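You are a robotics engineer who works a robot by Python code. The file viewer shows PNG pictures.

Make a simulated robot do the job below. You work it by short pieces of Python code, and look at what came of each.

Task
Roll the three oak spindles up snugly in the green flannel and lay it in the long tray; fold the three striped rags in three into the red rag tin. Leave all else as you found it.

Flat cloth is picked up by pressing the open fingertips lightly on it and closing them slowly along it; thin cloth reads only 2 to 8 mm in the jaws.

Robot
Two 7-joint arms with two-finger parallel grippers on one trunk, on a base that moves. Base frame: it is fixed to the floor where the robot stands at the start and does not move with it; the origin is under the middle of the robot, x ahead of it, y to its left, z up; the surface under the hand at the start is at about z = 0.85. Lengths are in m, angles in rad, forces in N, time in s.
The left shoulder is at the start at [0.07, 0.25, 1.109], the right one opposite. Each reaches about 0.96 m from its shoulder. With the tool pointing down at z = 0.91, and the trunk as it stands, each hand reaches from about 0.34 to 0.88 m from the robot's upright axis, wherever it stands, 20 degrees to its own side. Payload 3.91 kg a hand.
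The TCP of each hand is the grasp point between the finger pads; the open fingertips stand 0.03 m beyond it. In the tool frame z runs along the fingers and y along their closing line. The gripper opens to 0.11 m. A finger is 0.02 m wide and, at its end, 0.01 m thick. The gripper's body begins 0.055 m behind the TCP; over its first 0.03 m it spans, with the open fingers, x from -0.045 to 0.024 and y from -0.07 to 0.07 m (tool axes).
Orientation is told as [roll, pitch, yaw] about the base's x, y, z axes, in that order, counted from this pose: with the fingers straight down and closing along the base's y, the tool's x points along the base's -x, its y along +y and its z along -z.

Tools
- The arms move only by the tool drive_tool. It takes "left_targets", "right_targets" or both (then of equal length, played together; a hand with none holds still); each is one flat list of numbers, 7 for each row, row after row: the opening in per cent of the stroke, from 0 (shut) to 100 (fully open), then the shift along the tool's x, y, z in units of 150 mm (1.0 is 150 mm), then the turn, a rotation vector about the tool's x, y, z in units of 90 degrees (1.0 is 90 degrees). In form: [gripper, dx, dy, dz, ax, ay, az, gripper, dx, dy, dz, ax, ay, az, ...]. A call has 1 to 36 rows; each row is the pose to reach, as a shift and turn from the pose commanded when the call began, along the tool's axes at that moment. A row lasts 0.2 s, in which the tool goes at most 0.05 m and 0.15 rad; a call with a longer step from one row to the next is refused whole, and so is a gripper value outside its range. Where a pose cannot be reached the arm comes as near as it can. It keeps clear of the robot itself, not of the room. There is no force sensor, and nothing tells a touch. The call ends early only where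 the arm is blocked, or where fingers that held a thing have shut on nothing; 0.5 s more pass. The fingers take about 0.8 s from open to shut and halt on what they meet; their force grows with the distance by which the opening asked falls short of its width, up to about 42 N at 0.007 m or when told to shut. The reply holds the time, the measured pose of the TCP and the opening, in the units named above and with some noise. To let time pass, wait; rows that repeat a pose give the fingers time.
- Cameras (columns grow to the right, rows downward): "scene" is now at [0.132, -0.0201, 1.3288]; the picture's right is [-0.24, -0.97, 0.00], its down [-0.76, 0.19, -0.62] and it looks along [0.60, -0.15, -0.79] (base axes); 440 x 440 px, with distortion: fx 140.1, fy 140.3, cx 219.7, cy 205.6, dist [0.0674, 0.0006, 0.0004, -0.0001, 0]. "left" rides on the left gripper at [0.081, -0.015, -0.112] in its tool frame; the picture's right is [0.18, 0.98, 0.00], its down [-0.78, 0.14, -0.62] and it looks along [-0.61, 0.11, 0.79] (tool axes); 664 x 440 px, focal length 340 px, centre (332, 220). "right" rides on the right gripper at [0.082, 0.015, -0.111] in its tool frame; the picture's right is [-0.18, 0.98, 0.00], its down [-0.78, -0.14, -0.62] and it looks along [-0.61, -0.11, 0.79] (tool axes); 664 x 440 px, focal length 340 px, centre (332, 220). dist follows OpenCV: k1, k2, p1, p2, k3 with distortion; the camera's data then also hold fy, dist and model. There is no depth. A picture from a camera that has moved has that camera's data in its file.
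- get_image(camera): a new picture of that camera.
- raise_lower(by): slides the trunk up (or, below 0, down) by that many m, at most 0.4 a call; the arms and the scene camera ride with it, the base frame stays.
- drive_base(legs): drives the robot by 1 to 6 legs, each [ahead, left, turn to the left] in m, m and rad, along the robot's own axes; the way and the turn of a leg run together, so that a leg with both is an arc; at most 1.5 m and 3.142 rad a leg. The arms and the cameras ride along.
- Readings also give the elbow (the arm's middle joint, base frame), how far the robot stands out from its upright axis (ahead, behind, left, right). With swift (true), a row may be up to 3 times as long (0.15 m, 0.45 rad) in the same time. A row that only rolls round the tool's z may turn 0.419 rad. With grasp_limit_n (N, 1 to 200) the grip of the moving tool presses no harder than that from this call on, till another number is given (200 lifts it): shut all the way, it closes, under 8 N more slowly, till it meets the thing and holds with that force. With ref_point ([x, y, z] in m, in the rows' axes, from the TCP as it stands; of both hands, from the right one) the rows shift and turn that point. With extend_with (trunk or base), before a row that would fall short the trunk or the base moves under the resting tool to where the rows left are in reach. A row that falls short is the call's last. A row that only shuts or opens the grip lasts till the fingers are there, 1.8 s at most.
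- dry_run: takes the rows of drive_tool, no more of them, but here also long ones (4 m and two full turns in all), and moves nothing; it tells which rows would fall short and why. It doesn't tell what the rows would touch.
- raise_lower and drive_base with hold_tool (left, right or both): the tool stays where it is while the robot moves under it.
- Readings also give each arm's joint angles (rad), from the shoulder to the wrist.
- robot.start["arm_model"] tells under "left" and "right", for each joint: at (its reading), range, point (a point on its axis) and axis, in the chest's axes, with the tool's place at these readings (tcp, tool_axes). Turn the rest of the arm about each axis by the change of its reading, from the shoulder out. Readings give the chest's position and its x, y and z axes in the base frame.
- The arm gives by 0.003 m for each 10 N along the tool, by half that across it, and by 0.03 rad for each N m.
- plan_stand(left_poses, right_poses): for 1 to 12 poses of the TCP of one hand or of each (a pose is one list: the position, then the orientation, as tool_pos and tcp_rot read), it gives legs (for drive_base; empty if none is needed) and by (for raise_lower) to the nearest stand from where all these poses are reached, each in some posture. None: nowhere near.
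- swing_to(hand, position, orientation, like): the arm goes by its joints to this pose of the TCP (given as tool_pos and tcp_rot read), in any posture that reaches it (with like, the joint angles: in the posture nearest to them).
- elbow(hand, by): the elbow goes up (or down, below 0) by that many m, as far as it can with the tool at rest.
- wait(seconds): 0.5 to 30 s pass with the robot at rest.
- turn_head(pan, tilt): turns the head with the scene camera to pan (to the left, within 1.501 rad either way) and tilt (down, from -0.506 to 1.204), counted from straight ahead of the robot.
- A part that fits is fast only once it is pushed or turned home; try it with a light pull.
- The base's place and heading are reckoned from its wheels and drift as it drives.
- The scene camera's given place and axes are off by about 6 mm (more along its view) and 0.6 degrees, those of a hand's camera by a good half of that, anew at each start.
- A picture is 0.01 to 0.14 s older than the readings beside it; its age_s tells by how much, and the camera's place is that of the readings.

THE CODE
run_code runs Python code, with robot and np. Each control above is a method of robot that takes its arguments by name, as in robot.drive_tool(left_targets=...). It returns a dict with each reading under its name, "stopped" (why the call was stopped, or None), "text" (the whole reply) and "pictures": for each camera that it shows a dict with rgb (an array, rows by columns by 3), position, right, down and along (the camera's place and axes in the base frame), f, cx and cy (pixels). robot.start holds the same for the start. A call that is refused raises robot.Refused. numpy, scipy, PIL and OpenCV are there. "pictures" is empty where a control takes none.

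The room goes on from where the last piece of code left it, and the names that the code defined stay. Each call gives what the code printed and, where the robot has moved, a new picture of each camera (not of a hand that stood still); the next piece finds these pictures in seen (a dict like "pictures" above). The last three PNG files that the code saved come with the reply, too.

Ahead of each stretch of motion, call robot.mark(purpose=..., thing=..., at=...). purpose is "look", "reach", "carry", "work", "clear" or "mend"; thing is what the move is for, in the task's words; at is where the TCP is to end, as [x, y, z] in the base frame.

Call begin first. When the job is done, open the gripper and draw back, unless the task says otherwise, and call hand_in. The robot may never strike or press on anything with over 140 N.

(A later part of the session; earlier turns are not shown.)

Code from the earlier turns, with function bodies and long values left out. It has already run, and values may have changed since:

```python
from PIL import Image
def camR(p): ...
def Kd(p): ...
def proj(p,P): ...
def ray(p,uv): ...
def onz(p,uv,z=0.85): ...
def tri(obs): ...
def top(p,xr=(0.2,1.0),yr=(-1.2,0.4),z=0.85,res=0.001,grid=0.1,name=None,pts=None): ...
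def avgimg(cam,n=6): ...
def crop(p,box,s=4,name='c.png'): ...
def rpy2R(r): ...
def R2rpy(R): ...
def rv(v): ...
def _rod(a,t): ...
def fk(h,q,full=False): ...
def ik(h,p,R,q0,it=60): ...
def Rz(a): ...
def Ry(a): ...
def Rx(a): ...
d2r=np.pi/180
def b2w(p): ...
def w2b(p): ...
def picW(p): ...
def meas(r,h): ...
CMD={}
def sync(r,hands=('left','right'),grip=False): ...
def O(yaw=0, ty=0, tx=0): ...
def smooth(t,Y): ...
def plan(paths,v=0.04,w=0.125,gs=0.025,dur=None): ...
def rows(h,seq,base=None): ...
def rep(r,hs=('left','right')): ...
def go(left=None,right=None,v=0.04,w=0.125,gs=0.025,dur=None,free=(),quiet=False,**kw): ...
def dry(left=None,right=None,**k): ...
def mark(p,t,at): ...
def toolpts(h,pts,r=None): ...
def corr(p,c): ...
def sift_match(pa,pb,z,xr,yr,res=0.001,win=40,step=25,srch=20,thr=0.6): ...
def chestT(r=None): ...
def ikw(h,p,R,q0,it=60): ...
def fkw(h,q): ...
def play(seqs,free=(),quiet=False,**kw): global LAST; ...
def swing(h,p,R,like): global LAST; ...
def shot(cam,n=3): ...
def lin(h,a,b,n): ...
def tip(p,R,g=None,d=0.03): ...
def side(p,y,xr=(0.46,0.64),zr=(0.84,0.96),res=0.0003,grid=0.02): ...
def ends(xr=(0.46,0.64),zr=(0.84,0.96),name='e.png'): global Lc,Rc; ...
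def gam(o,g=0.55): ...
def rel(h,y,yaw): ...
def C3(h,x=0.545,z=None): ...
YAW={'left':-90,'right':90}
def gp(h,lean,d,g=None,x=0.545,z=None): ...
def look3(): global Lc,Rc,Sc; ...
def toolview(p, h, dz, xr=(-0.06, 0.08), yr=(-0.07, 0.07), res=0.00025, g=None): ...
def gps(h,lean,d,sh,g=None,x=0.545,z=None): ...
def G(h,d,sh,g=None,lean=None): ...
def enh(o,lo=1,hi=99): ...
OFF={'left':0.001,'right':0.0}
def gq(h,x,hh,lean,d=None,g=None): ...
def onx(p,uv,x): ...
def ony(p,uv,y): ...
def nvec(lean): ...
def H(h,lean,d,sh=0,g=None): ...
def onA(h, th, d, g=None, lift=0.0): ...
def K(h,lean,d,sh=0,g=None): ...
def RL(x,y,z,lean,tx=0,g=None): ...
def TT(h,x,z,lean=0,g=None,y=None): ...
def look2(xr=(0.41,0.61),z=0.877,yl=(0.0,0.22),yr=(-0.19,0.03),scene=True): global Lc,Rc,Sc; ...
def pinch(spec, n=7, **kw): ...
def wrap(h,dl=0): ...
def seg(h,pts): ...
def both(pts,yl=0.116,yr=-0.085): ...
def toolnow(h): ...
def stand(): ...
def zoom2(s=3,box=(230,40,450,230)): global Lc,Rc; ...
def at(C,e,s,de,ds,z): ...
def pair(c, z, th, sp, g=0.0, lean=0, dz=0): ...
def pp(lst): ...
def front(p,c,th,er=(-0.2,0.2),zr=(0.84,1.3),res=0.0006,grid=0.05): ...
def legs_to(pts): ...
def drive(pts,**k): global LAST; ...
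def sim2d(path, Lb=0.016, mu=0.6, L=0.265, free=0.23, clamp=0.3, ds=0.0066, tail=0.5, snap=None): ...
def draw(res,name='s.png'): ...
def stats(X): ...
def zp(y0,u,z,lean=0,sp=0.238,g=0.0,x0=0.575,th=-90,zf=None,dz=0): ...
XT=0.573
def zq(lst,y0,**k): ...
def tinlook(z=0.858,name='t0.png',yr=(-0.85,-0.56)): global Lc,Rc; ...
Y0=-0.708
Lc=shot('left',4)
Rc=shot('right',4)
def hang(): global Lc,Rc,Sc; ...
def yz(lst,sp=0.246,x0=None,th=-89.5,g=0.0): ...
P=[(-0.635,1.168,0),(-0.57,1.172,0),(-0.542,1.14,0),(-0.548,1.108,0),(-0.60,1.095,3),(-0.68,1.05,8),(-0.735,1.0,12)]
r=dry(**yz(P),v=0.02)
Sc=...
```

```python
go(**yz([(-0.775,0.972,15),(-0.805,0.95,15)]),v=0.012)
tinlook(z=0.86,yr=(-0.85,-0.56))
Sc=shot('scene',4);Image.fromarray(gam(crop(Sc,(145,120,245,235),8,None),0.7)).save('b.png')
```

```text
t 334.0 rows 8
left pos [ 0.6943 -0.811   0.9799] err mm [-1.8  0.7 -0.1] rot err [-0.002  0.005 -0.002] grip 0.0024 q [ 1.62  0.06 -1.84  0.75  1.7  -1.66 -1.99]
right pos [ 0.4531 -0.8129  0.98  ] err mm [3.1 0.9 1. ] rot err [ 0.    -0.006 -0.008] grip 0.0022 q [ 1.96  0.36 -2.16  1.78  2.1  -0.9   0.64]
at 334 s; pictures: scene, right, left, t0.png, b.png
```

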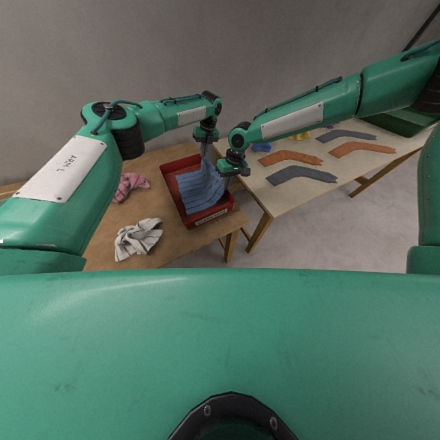

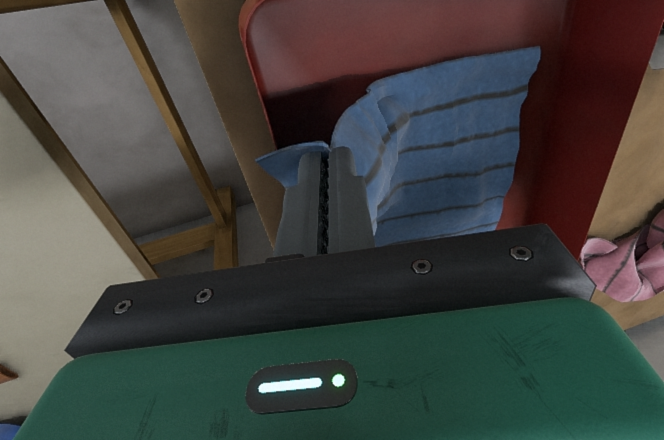

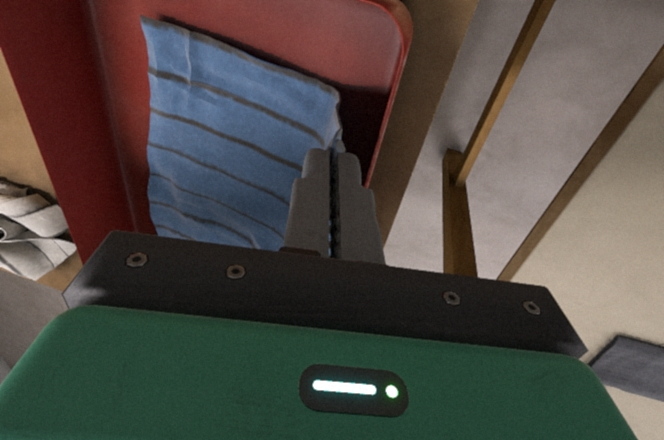

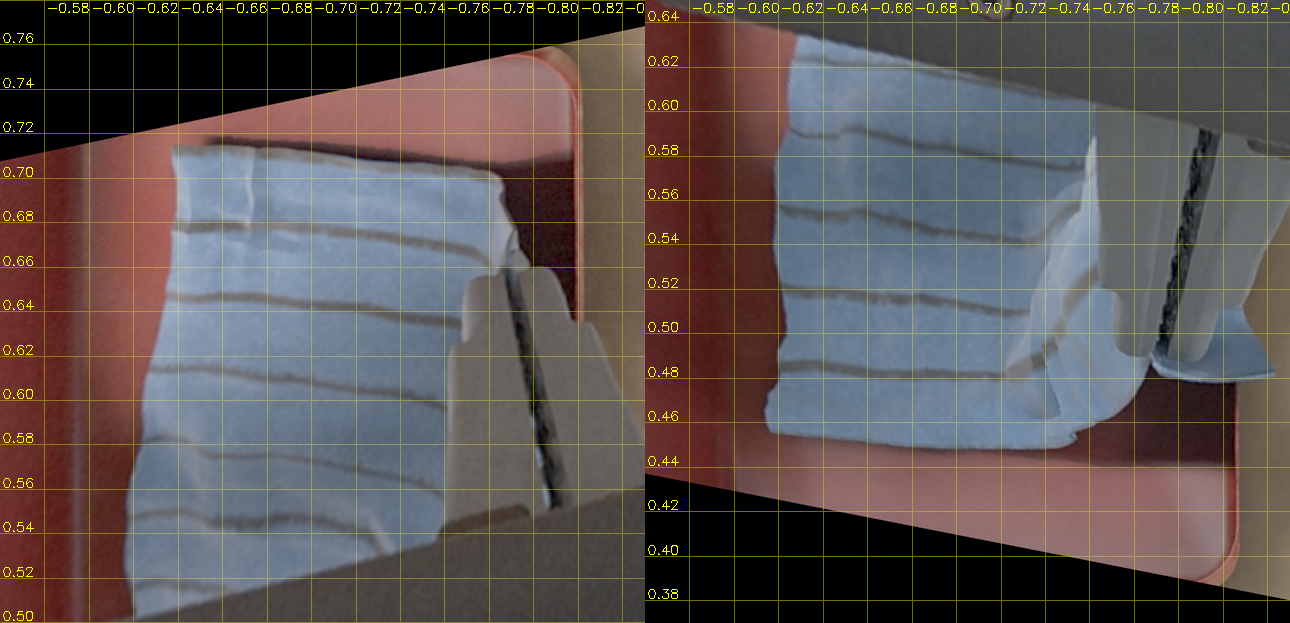

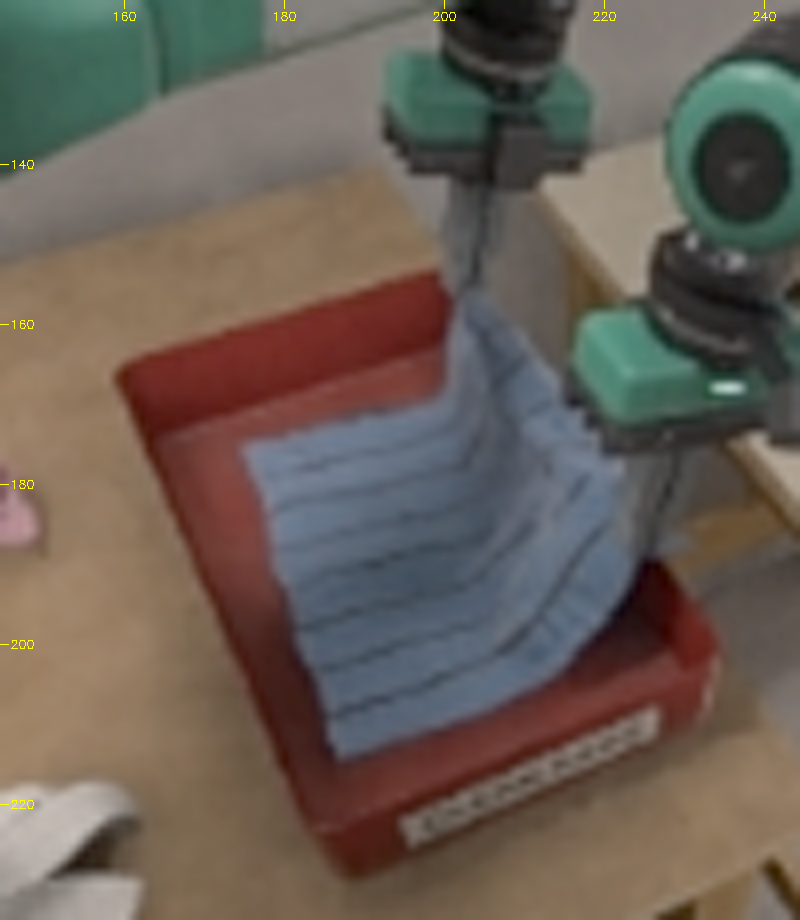

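```python
def stats(X,L=0.278):
    u=X[:,0];N=len(u);i=np.argmax(u[:N//2]);j=N//2+np.argmin(u[N//2:N-4]);return 'tail %.3f f1 %.3f (s %.3f) f2 %.3f (s %.3f) hem %.3f h %.3f'%(u[0],u[i],i*L/(N-1),u[j],j*L/(N-1),u[-1],X[:,1].max())
def foldpath(fr,u2=-0.018,k3=0.0):
    h=fr-0.092;t=fr-0.186
    return [(0.15,h-0.025,12),(0.095,h,6),(0.04,h-0.02,0),(u2,t+0.022,0),(0.015+0.1*(t-0.05),t+0.002,15),(t+0.010+k3,0.016,25)]
res=[]
for fr in (0.237,0.248):
    fp=foldpath(fr);ts=[2.6,3.1,3.6,4.3,4.8,5.4]
    path=[(0,0,fr+0.005,0),(0.5,0.035,fr-0.015,5),(1.2,0.11,fr-0.07,10),(2.1,fr-0.062,0.093,15)]+[(t,)+a for t,a in zip(ts,fp)]
    for Lb in (0.014,0.02):
        o=sim2d(path,Lb=Lb,L=0.278,free=fr);res.append(o[2:]);print(fr,Lb,stats(o[-1]))
draw(res[:3])
```

```text
0.237 0.014 tail 0.003 f1 0.082 (s 0.086) f2 0.002 (s 0.172) hem 0.031 h 0.019
0.237 0.02 tail 0.009 f1 0.093 (s 0.086) f2 0.009 (s 0.185) hem 0.097 h 0.022
0.248 0.014 tail 0.008 f1 0.084 (s 0.079) f2 0.003 (s 0.165) hem 0.036 h 0.020
0.248 0.02 tail 0.004 f1 0.088 (s 0.086) f2 0.013 (s 0.172) hem 0.108 h 0.023
at 334 s; pictures: s.png
```

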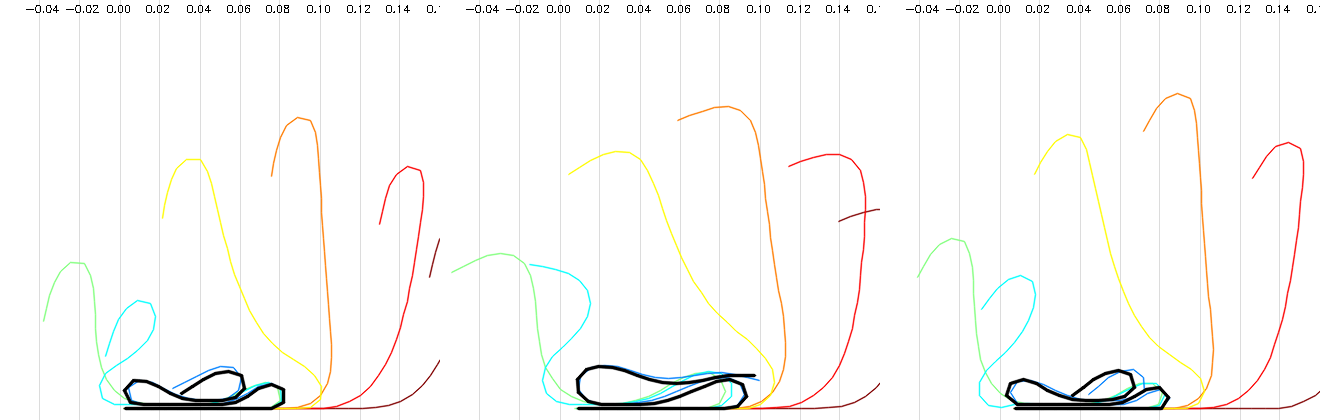

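```python
RAG=dict(o=(0.585,-0.624),th=-93,fl=0.237,fr=0.248,sp=0.245,zf=0.857,e=0.0)
def fw(fun,g=0.0):
    # fun(free length)->(u,z,lean); one waypoint pair in the rag's frame
    t=RAG['th']*d2r;n=np.array([np.cos(t),np.sin(t),0]);e=np.array([-np.sin(t),np.cos(t),0]);out=[]
    for h,sg,f in (('left',1,RAG['fl']),('right',-1,RAG['fr'])):
        u,z,l=fun(f);p=np.array([*RAG['o'],RAG['zf']+z+OFF[h]])+n*u+e*(RAG['e']+sg*RAG['sp']/2)
        out.append(tip(p,Rz(t)@O(YAW[h],l),g))
    return tuple(out)
t=RAG['th']*d2r;e=np.array([-np.sin(t),np.cos(t),0]);n=np.array([np.cos(t),np.sin(t),0])
tp={h:CMD[h][0]+0.03*CMD[h][1][:,2]-np.array([*RAG['o'],0]) for h in CMD}
print({h:(tp[h]@n,tp[h]@e) for h in tp});RAG['e']=(tp['left']@e+tp['right']@e)/2
W=[fw(lambda f:(f-0.085,f-0.122,12)),fw(lambda f:(0.098,f-0.097,6)),fw(lambda f:(0.045,f-0.118,2)),fw(lambda f:(-0.004,f-0.168,0))]
print([np.linalg.norm(a[0]-b[0]).round(4) for a,b in W])
r=dry(**pp(W),v=0.02)
if 'every row is in reach' in r['text']:
    mark('work','blue striped rag',[0.706,-0.627,0.957])
    go(**pp(W),v=0.018)
    tinlook(z=0.865,yr=(-0.81,-0.52))
    Sc=shot('scene',4);Image.fromarray(gam(crop(Sc,(145,120,245,235),8,None),0.7)).save('b.png')
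```

```text
{'left': (np.float64(0.17387100690270588), np.float64(0.12025983386880762)), 'right': (np.float64(0.18888894762828062), np.float64(-0.1252813265429717))}
[np.float64(0.2455), np.float64(0.2452), np.float64(0.2452), np.float64(0.2452)]
13 rows; every row is in reach
t 337.3 rows 14
left pos [ 0.7032 -0.6243  0.9559] err mm [-1.8  2.  -1.1] rot err [-0.002  0.007 -0.002] grip 0.0024 q [ 1.64  0.68 -1.82  1.45  1.65 -1.37 -1.98]
right pos [ 0.4633 -0.6112  0.9666] err mm [ 2.9  2.3 -0.4] rot err [-0.001 -0.01  -0.003] grip 0.0022 q [ 2.   -0.19 -2.11  1.63  2.03 -0.97  1.15]
at 337 s; pictures: scene, right, left, t0.png, b.png
```

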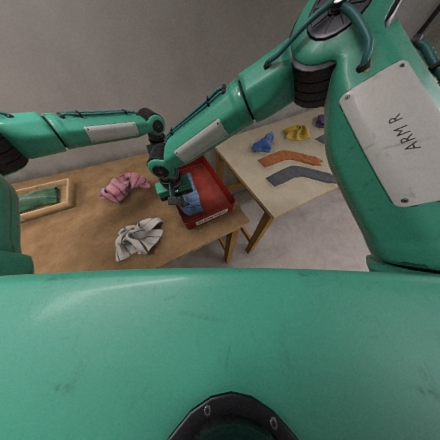

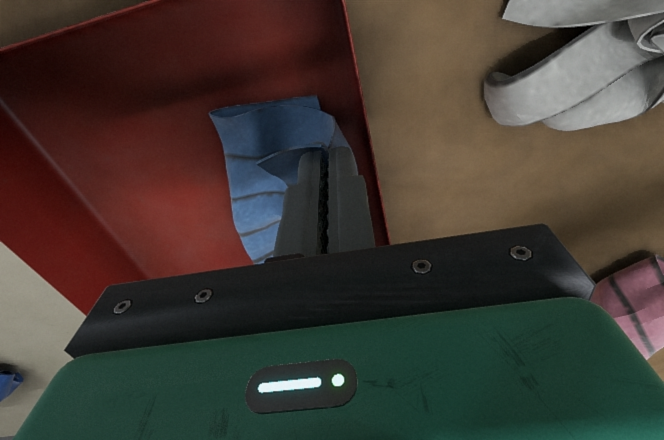

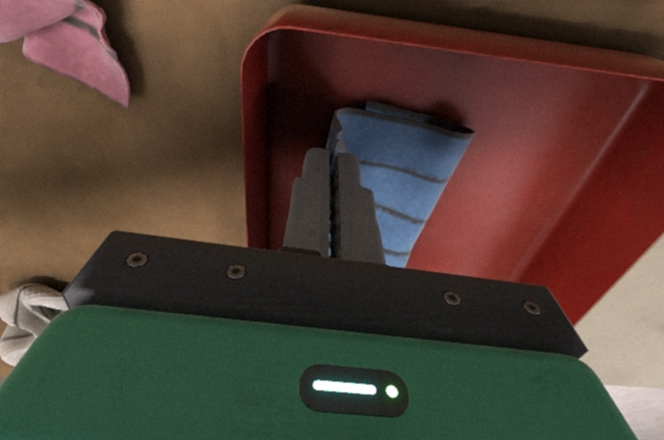

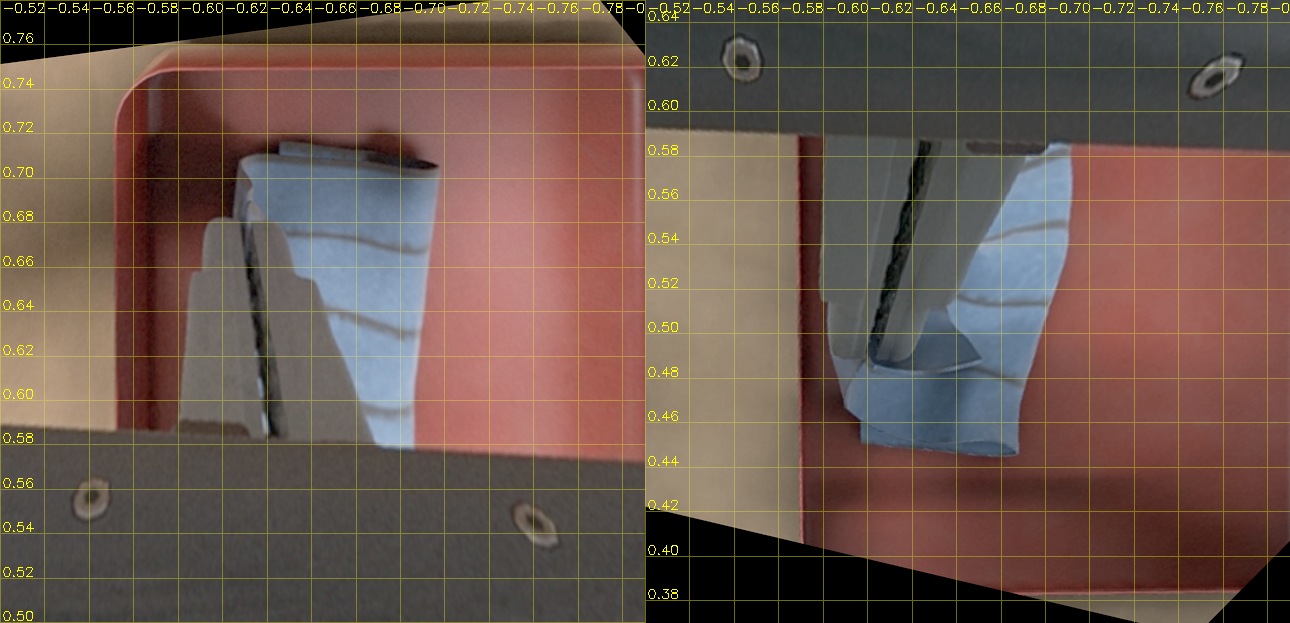

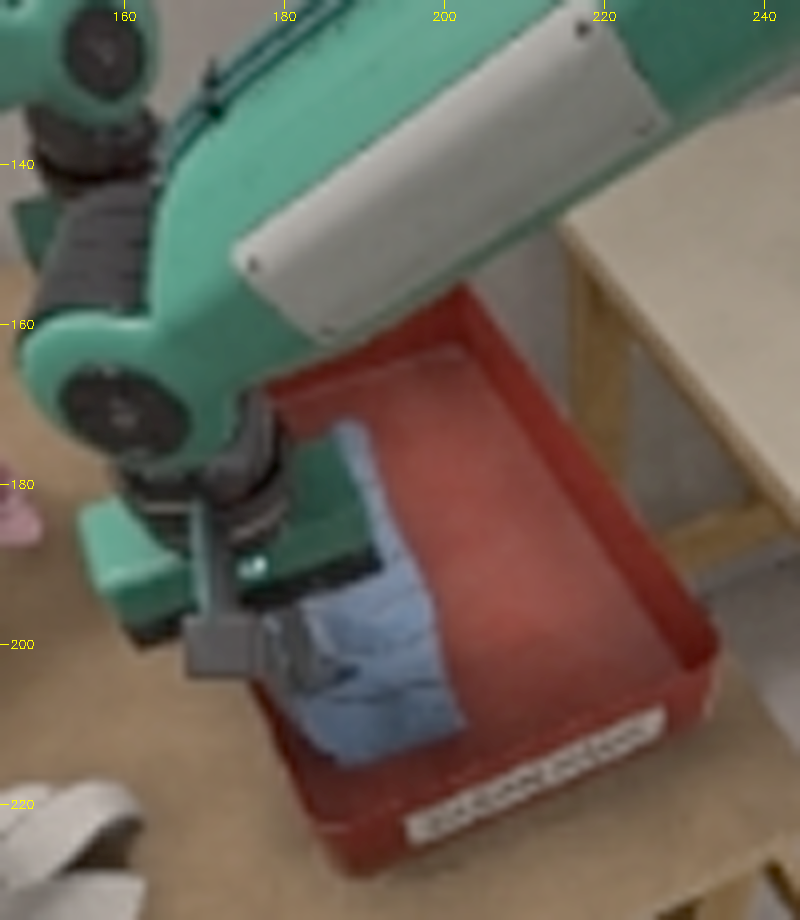

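```python
RAG.update(o=(0.585,-0.630),th=-95,fl=0.228,fr=0.235)
W=[fw(lambda f:(0.045,f-0.135,2)),fw(lambda f:(0.103,f-0.108,4)),fw(lambda f:(0.055,f-0.128,2)),fw(lambda f:(0.003,f-0.170,0))]
mark('mend','blue striped rag',[0.704,-0.643,0.946])
go(**pp(W),v=0.02)
tinlook(z=0.862,yr=(-0.81,-0.52))
```

```text
t 340.4 rows 13
left pos [ 0.703  -0.6411  0.9445] err mm [-1.3  2.3 -1.5] rot err [ 0.001  0.007 -0.004] grip 0.0024 q [ 1.62  0.64 -1.82  1.41  1.65 -1.36 -2.  ]
right pos [ 0.464  -0.6206  0.9509] err mm [ 3.8  1.5 -1.1] rot err [-0.001 -0.014 -0.004] grip 0.0022 q [ 1.97 -0.18 -2.12  1.64  1.98 -0.96  1.2 ]
at 341 s; pictures: scene, right, left, t0.png
```

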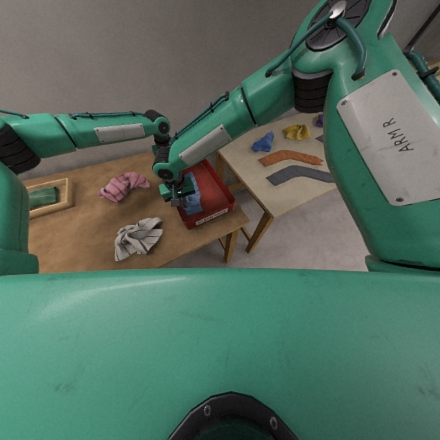

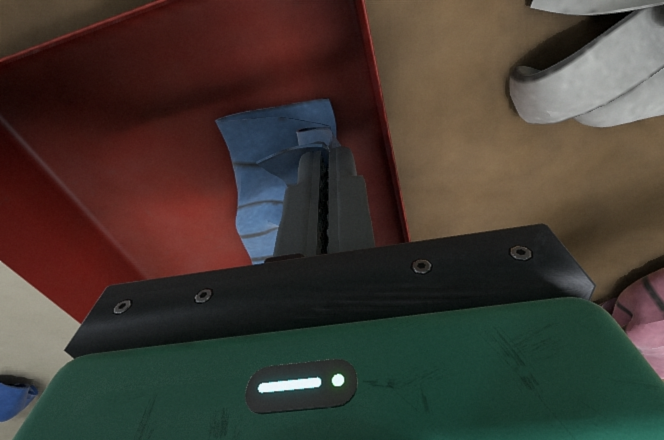

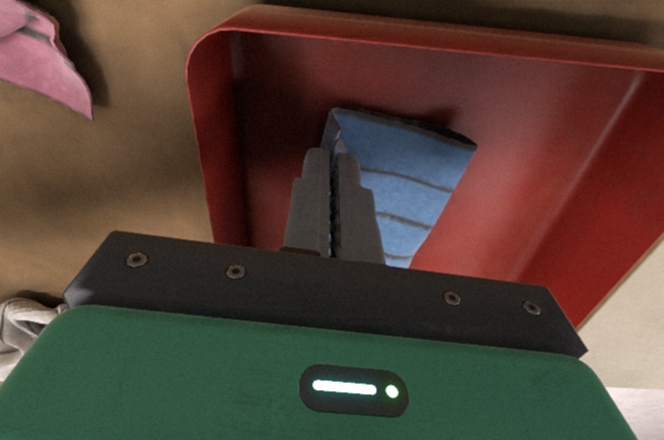

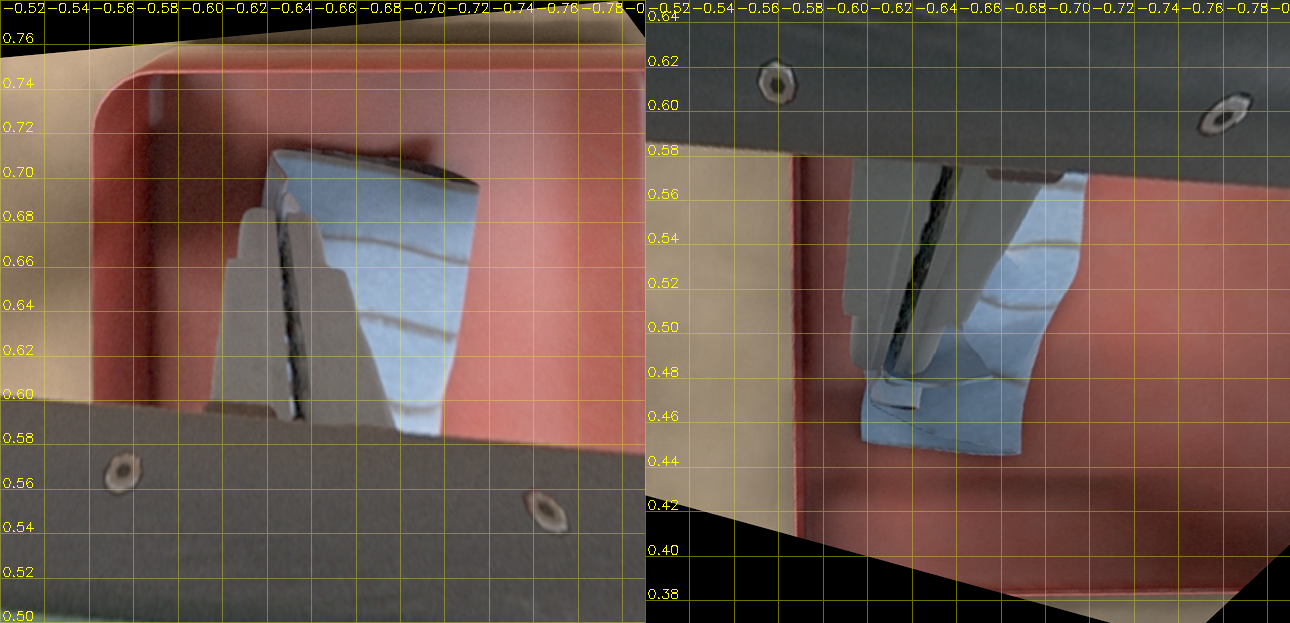

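```python
Lc=shot('left',4);Rc=shot('right',4);Sc=shot('scene',5)
Image.fromarray(gam(np.hstack([crop(Lc,(300,80,490,230),3.5,None),crop(Rc,(195,80,385,230),3.5,None)]),0.5)).save('a.png')
Image.fromarray(gam(crop(Sc,(160,165,225,225),14,None),0.6)).save('b.png')
```

```text
at 341 s; pictures: a.png, b.png
```

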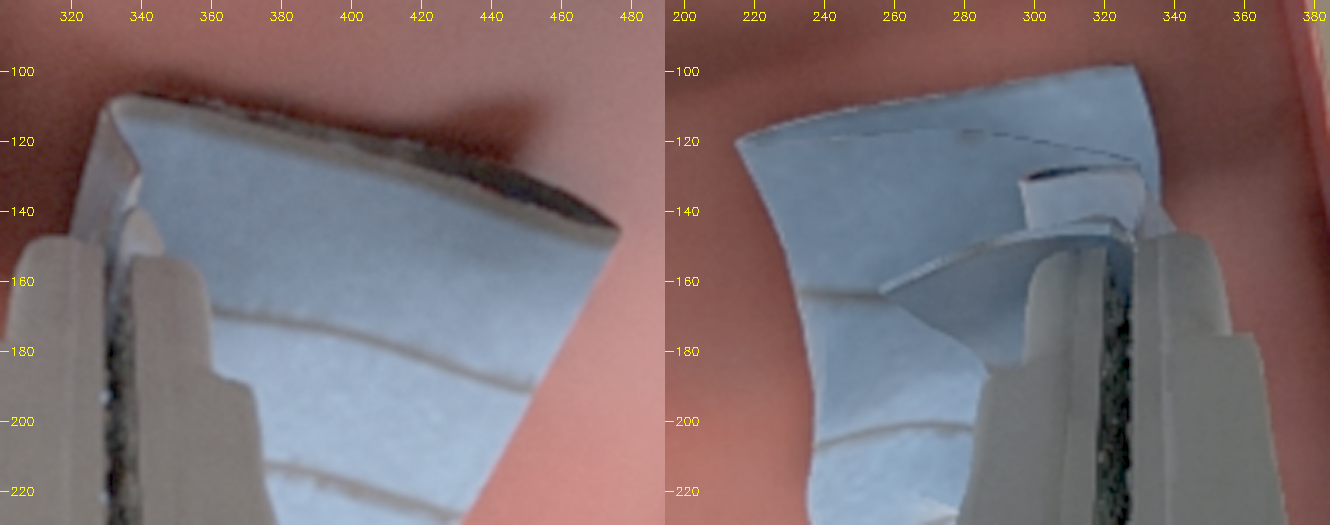

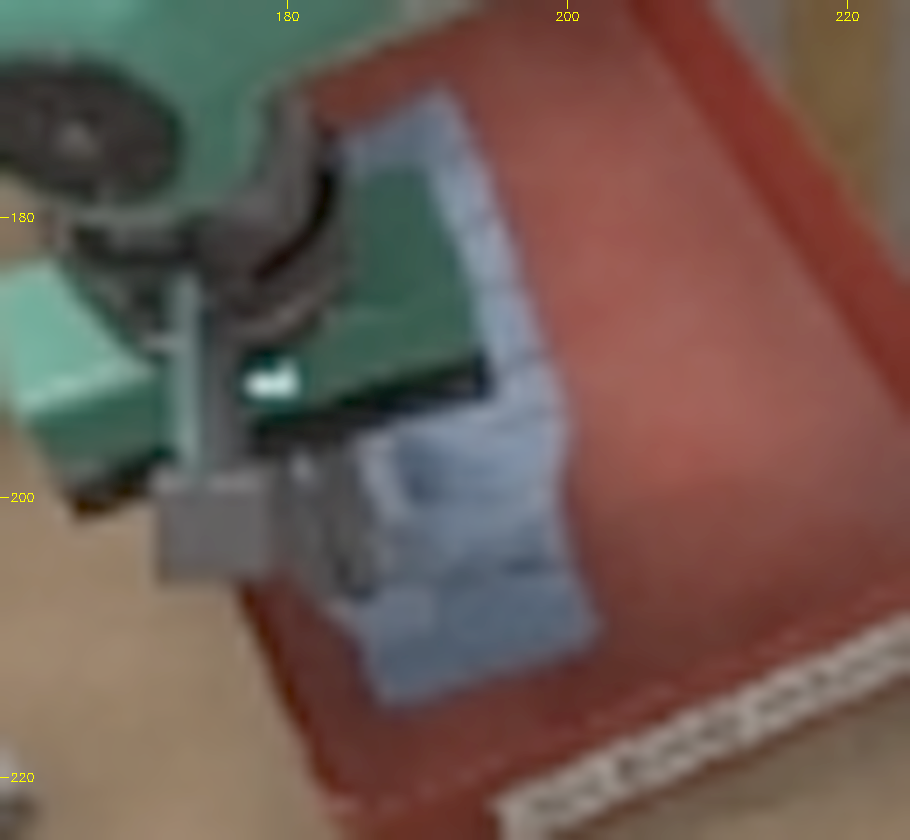

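```python
def f2(l,r,g=0.0): return fw(lambda f: l if f==RAG['fl'] else r,g)
W=[f2((0.000,0.058,0),(-0.013,0.070,0)),f2((0.020,0.046,12),(0.015,0.058,12)),f2((0.042,0.030,20),(0.045,0.038,20)),f2((0.052,0.015,24),(0.060,0.016,24))]
mark('work','blue striped rag',[0.70,-0.70,0.90])
go(**pp(W),v=0.012)
tinlook(z=0.865,yr=(-0.83,-0.54))
```

```text
t 343.2 rows 11
left pos [ 0.697  -0.7032  0.8992] err mm [-2.   1.2 -1.2] rot err [-0.003  0.005 -0.003] grip 0.0024 q [ 1.56  0.26 -1.94  1.05  1.58 -1.62 -1.98]
right pos [ 0.4573 -0.6895  0.9009] err mm [3.1 1.5 0.5] rot err [-0.    -0.005 -0.006] grip 0.0022 q [ 1.74  0.18 -2.1   1.74  1.93 -0.69  0.93]
at 343 s; pictures: scene, right, left, t0.png
```

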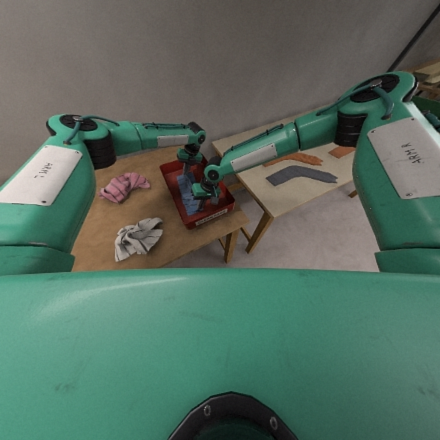

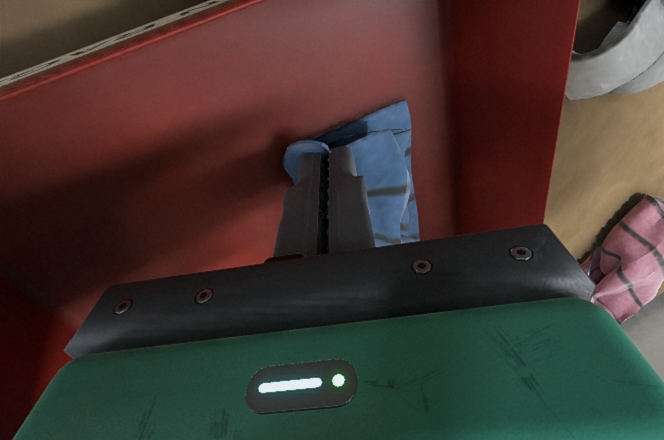

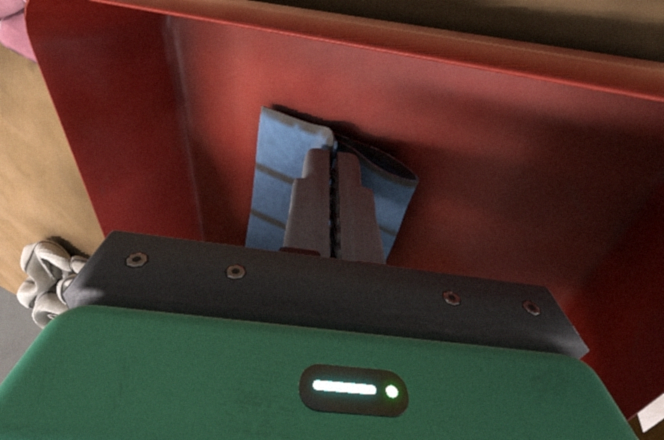

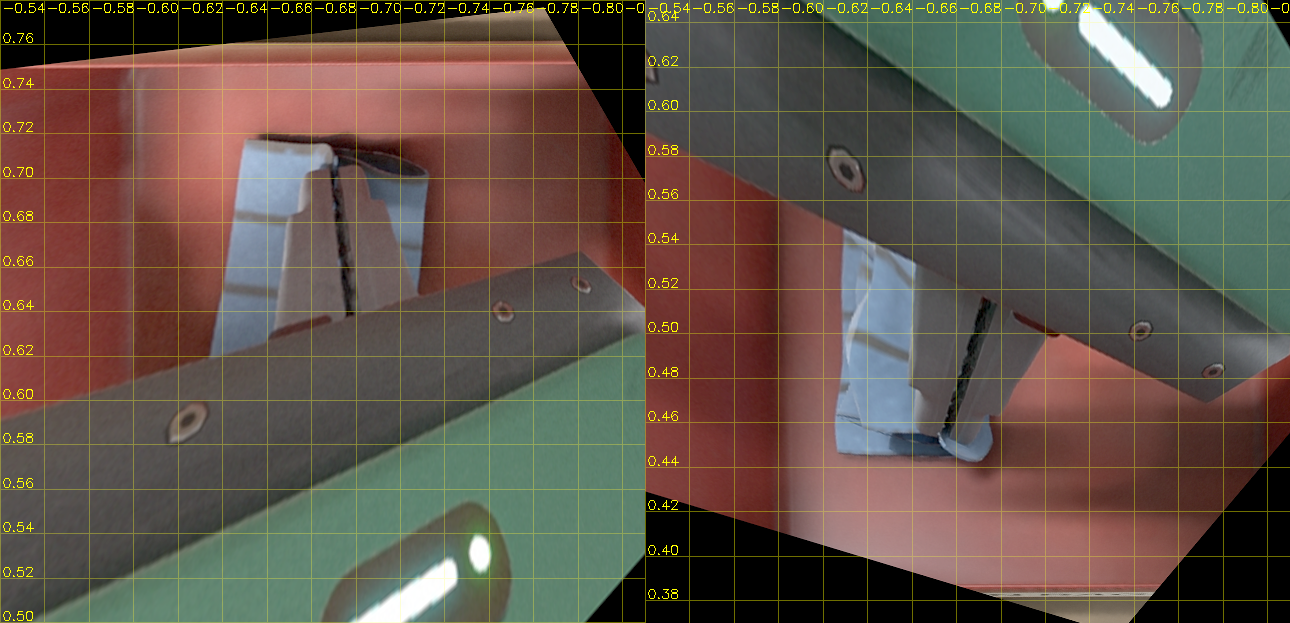

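```python
go(**pp([f2((0.052,0.008,8),(0.060,0.008,8)),f2((0.052,0.002,0),(0.060,0.002,0))]),v=0.008)
a=f2((0.070,0.002,0),(0.073,0.002,0))
go(left=[(a[0][0],a[0][1],0.038)],right=[(a[1][0],a[1][1],0.028)],dur=[5])
mark('clear','blue striped rag',[0.70,-0.70,1.0])
a=f2((0.068,0.10,0),(0.068,0.10,0))
go(left=[(a[0][0],a[0][1],0.04)],right=[(a[1][0],a[1][1],0.04)],v=0.03)
tinlook(z=0.865,yr=(-0.83,-0.54))
Sc=shot('scene',5);Image.fromarray(gam(crop(Sc,(160,155,235,230),12,None),0.6)).save('b.png')
```

```text
t 344.4 rows 4
left pos [ 0.6988 -0.6898  0.8923] err mm [-1.2  2.5  2.3] rot err [-0.002  0.003 -0.002] grip 0.0024 q [ 1.51  0.51 -1.81  1.27  1.6  -1.3  -1.99]
right pos [ 0.4588 -0.6754  0.8914] err mm [3.5 3.5 2.4] rot err [-0.003 -0.01  -0.008] grip 0.0022 q [ 1.87 -0.11 -2.24  1.67  1.86 -0.87  1.19]
t 345.7 rows 5
left pos [ 0.6999 -0.7078  0.8912] err mm [1.5 2.4 1.2] rot err [ 0.004  0.003 -0.005] grip 0.0378 q [ 1.5   0.46 -1.8   1.22  1.6  -1.31 -2.  ]
right pos [ 0.4552 -0.6887  0.8898] err mm [1.1 3.1 0.8] rot err [ 0.001 -0.007 -0.001] grip 0.0281 q [ 1.87 -0.08 -2.24  1.69  1.86 -0.87  1.18]
t 347.6 rows 4
left pos [ 0.6987 -0.708   0.9874] err mm [ 0.1  0.2 -0.6] rot err [-0.002 -0.002  0.002] grip 0.0407 q [ 1.63  0.5  -1.74  1.3   1.66 -1.44 -1.97]
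right pos [ 0.4551 -0.6867  0.9861] err mm [ 0.5  0.2 -0.9] rot err [-0.003 -0.003 -0.004] grip 0.0402 q [ 2.02 -0.02 -2.12  1.74  1.99 -1.    1.12]
at 348 s; pictures: scene, right, left, t0.png, b.png
```

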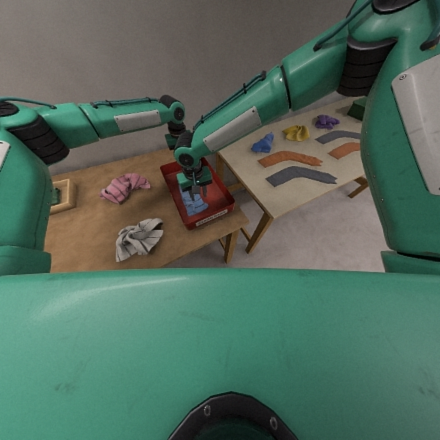

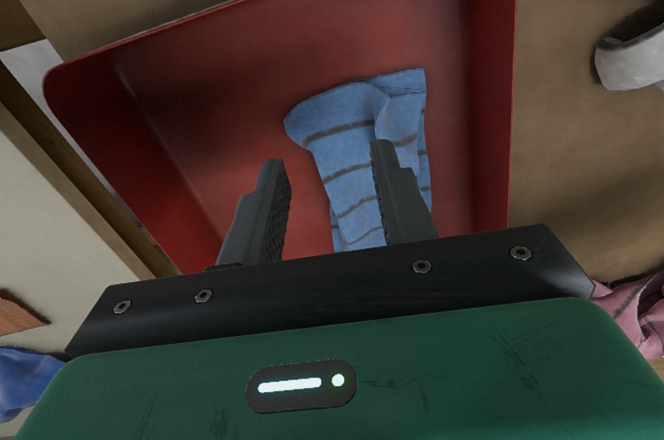

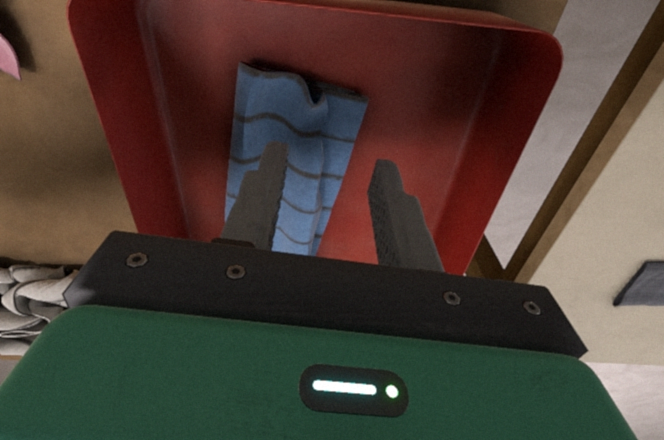

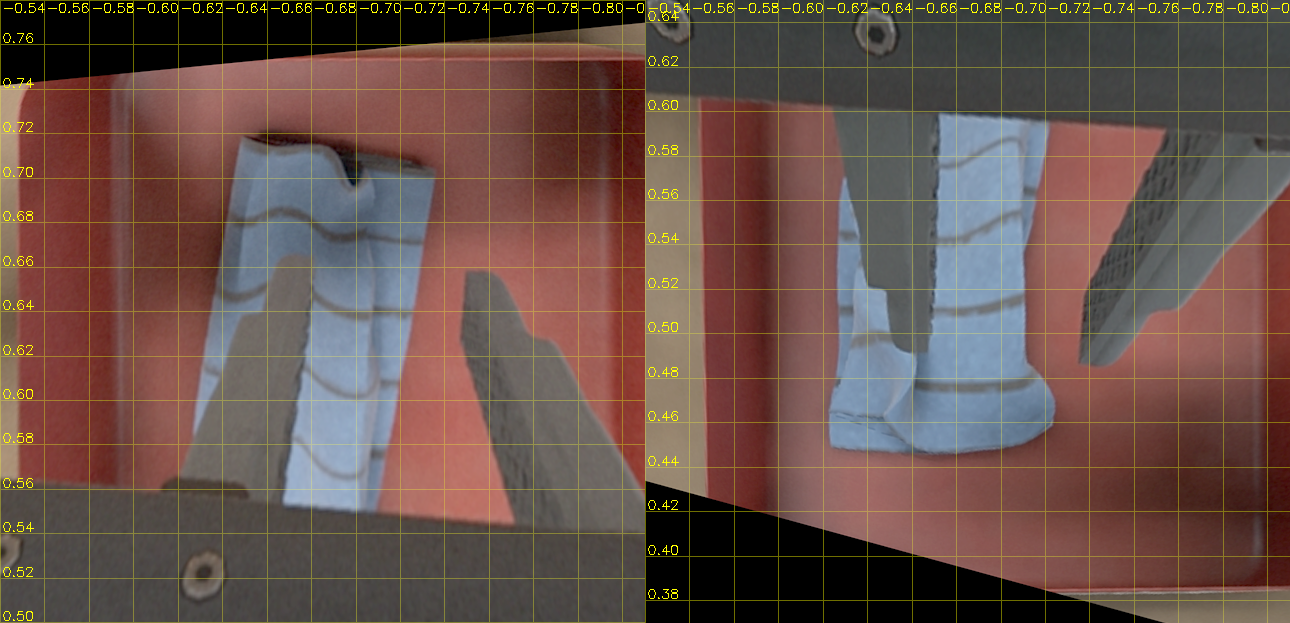

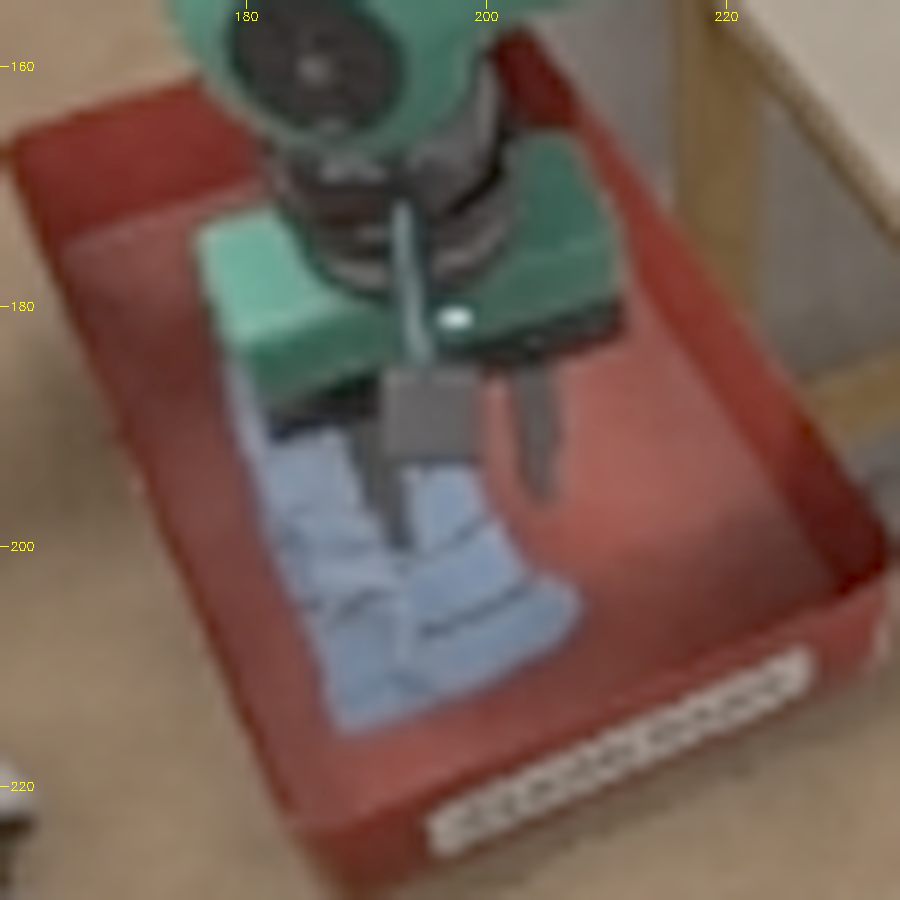

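```python
Lc=shot('left',5);Rc=shot('right',5)
Image.fromarray(gam(np.hstack([crop(Lc,(215,45,385,260),4,None),crop(Rc,(270,45,440,260),4,None)]),0.55)).save('a.png')
```

```text
at 348 s; pictures: a.png
```

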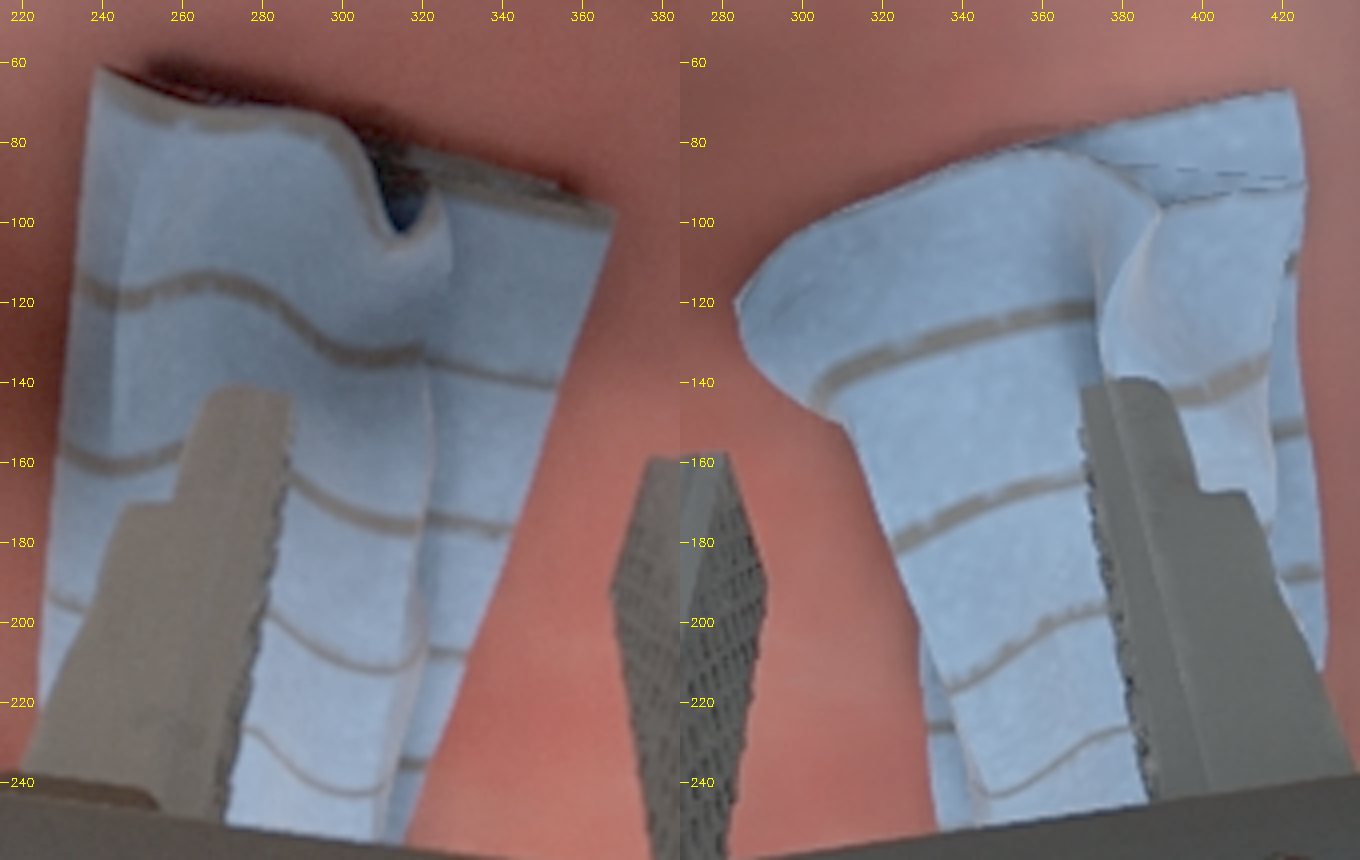

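```python
mark('clear','blue striped rag',[0.47,-0.69,1.07])
go(left=[tip([0.66,-0.68,1.04],O(-150,0),0.04)],right=[tip([0.475,-0.685,1.04],O(10,0),0.04)])
Lb=shot('left',2);Rb=shot('right',2)
mark('reach','white striped rag',[0.46,-0.40,1.07])
drive([(-0.014,-0.545,6)])
Lc=shot('left',3);Rc=shot('right',3);Sc=shot('scene',4)
Image.fromarray(gam(top(Rc,xr=(0.32,0.60),yr=(-0.56,-0.26),z=0.865,res=0.0003,grid=0.02),0.8)).save('t0.png')
Image.fromarray(gam(top(Lc,xr=(0.32,0.90),yr=(-0.56,-0.2),z=0.865,res=0.0006,grid=0.05),0.8)).save('t1.png')
```

```text
t 349.0 rows 5
left pos [ 0.6601 -0.6791  1.0701] err mm [0.1 0.9 0.1] rot err [-0.005  0.001  0.005] grip 0.0407 q [ 1.78  0.6  -1.74  1.49  1.74 -1.52 -1.26]
right pos [ 0.4751 -0.6844  1.0688] err mm [ 0.1  0.6 -1.2] rot err [-0.005  0.001  0.001] grip 0.0402 q [ 2.07  0.03 -1.98  1.66  2.07 -1.19  0.78]
None t 351.1 (array([-0.0135, -0.5431]), 0.10400000000000001) [ 0.6247 -0.293   1.0697] [ 0.4725 -0.3976  1.0687] 0.0407 0.0402
at 351 s; pictures: scene, right, left, t0.png, t1.png
```

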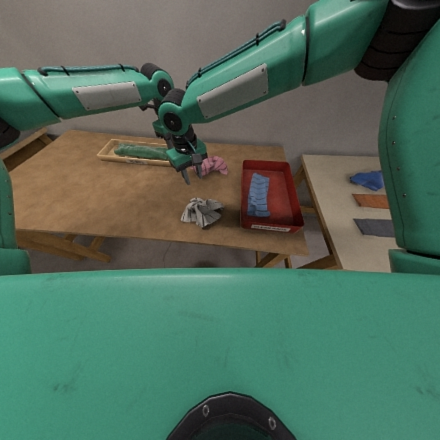

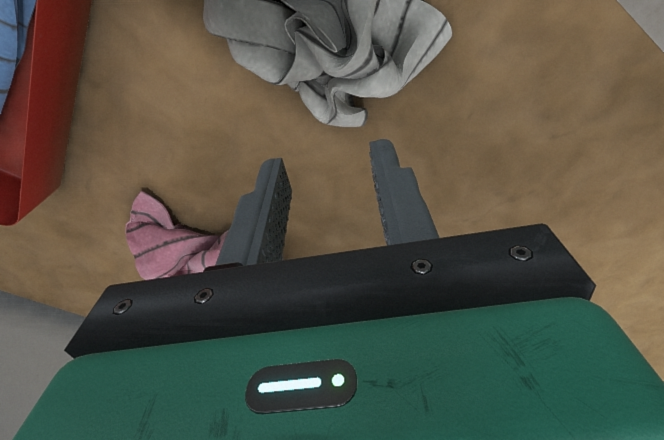

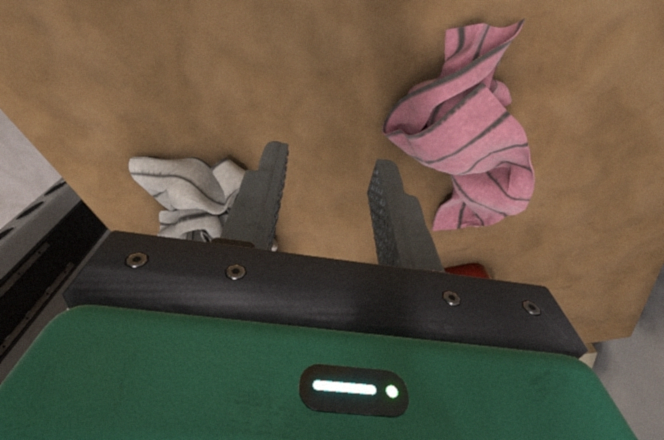

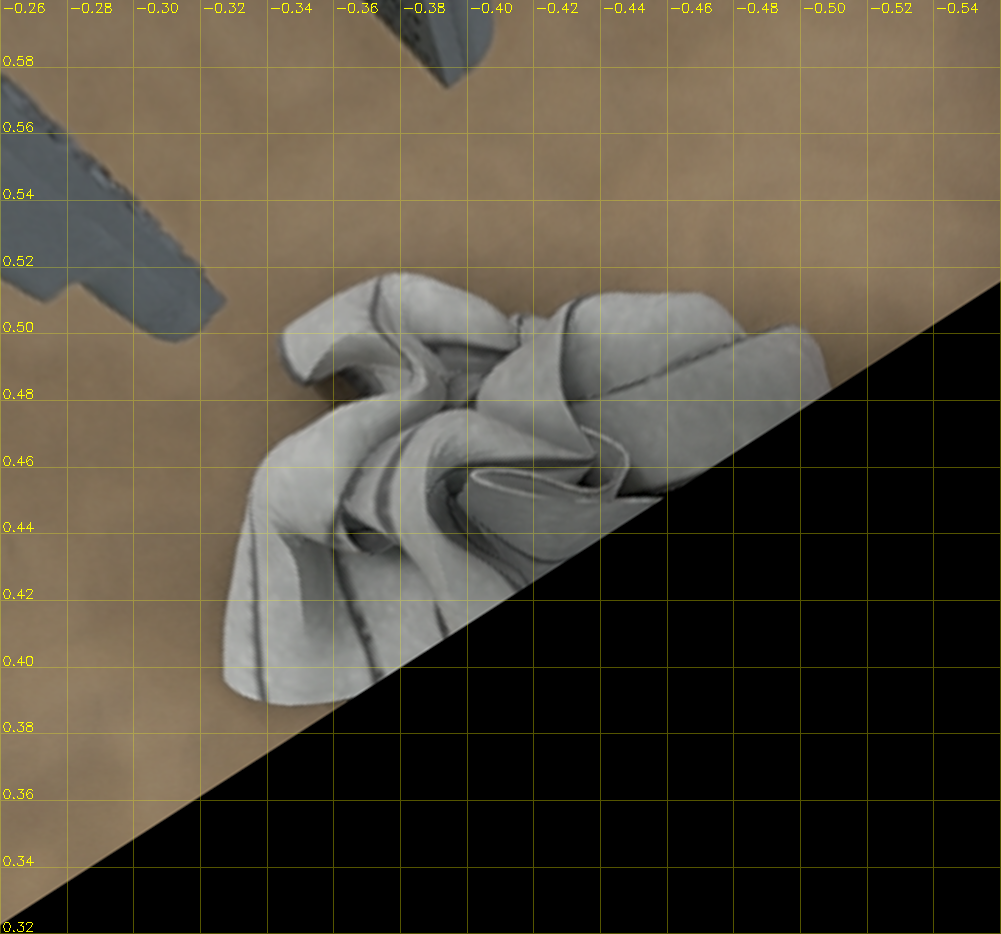

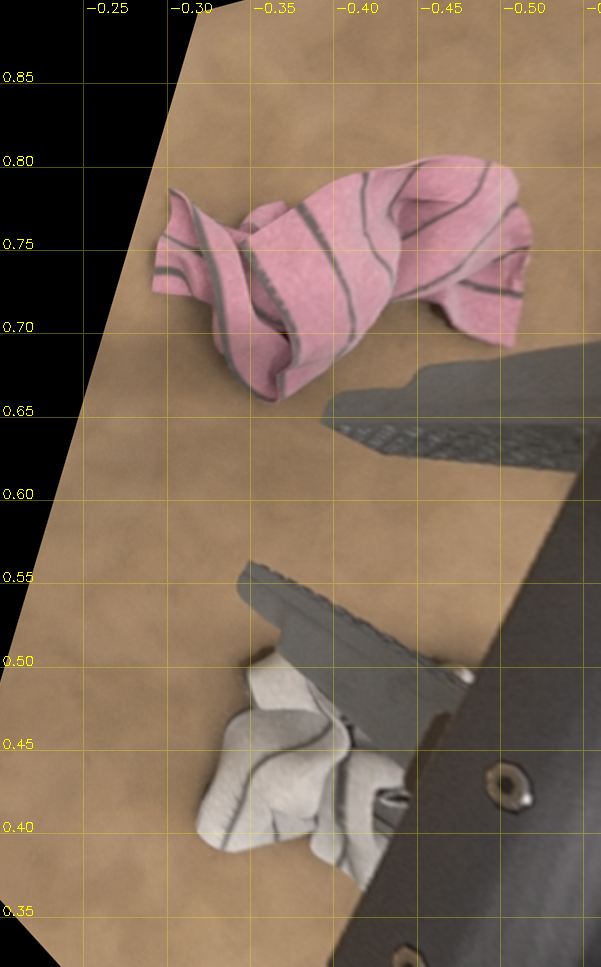

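```python
Lw,Rw,Sw=Lc,Rc,Sc
a=top(Lb,xr=(0.33,0.57),yr=(-0.54,-0.29),z=0.865,res=0.0004,grid=0.02);b=top(Sc,xr=(0.33,0.57),yr=(-0.54,-0.29),z=0.865,res=0.0004,grid=0.02)
Image.fromarray(gam(np.hstack([a,b]),0.8)).save('t0.png')
Image.fromarray(gam(crop(Rc,(190,0,470,140),4.5,None),0.9)).save('a.png')
Image.fromarray(gam(crop(Lc,(370,10,550,240),4.2,None),0.8)).save('b.png')
```

```text
at 351 s; pictures: t0.png, a.png, b.png
```

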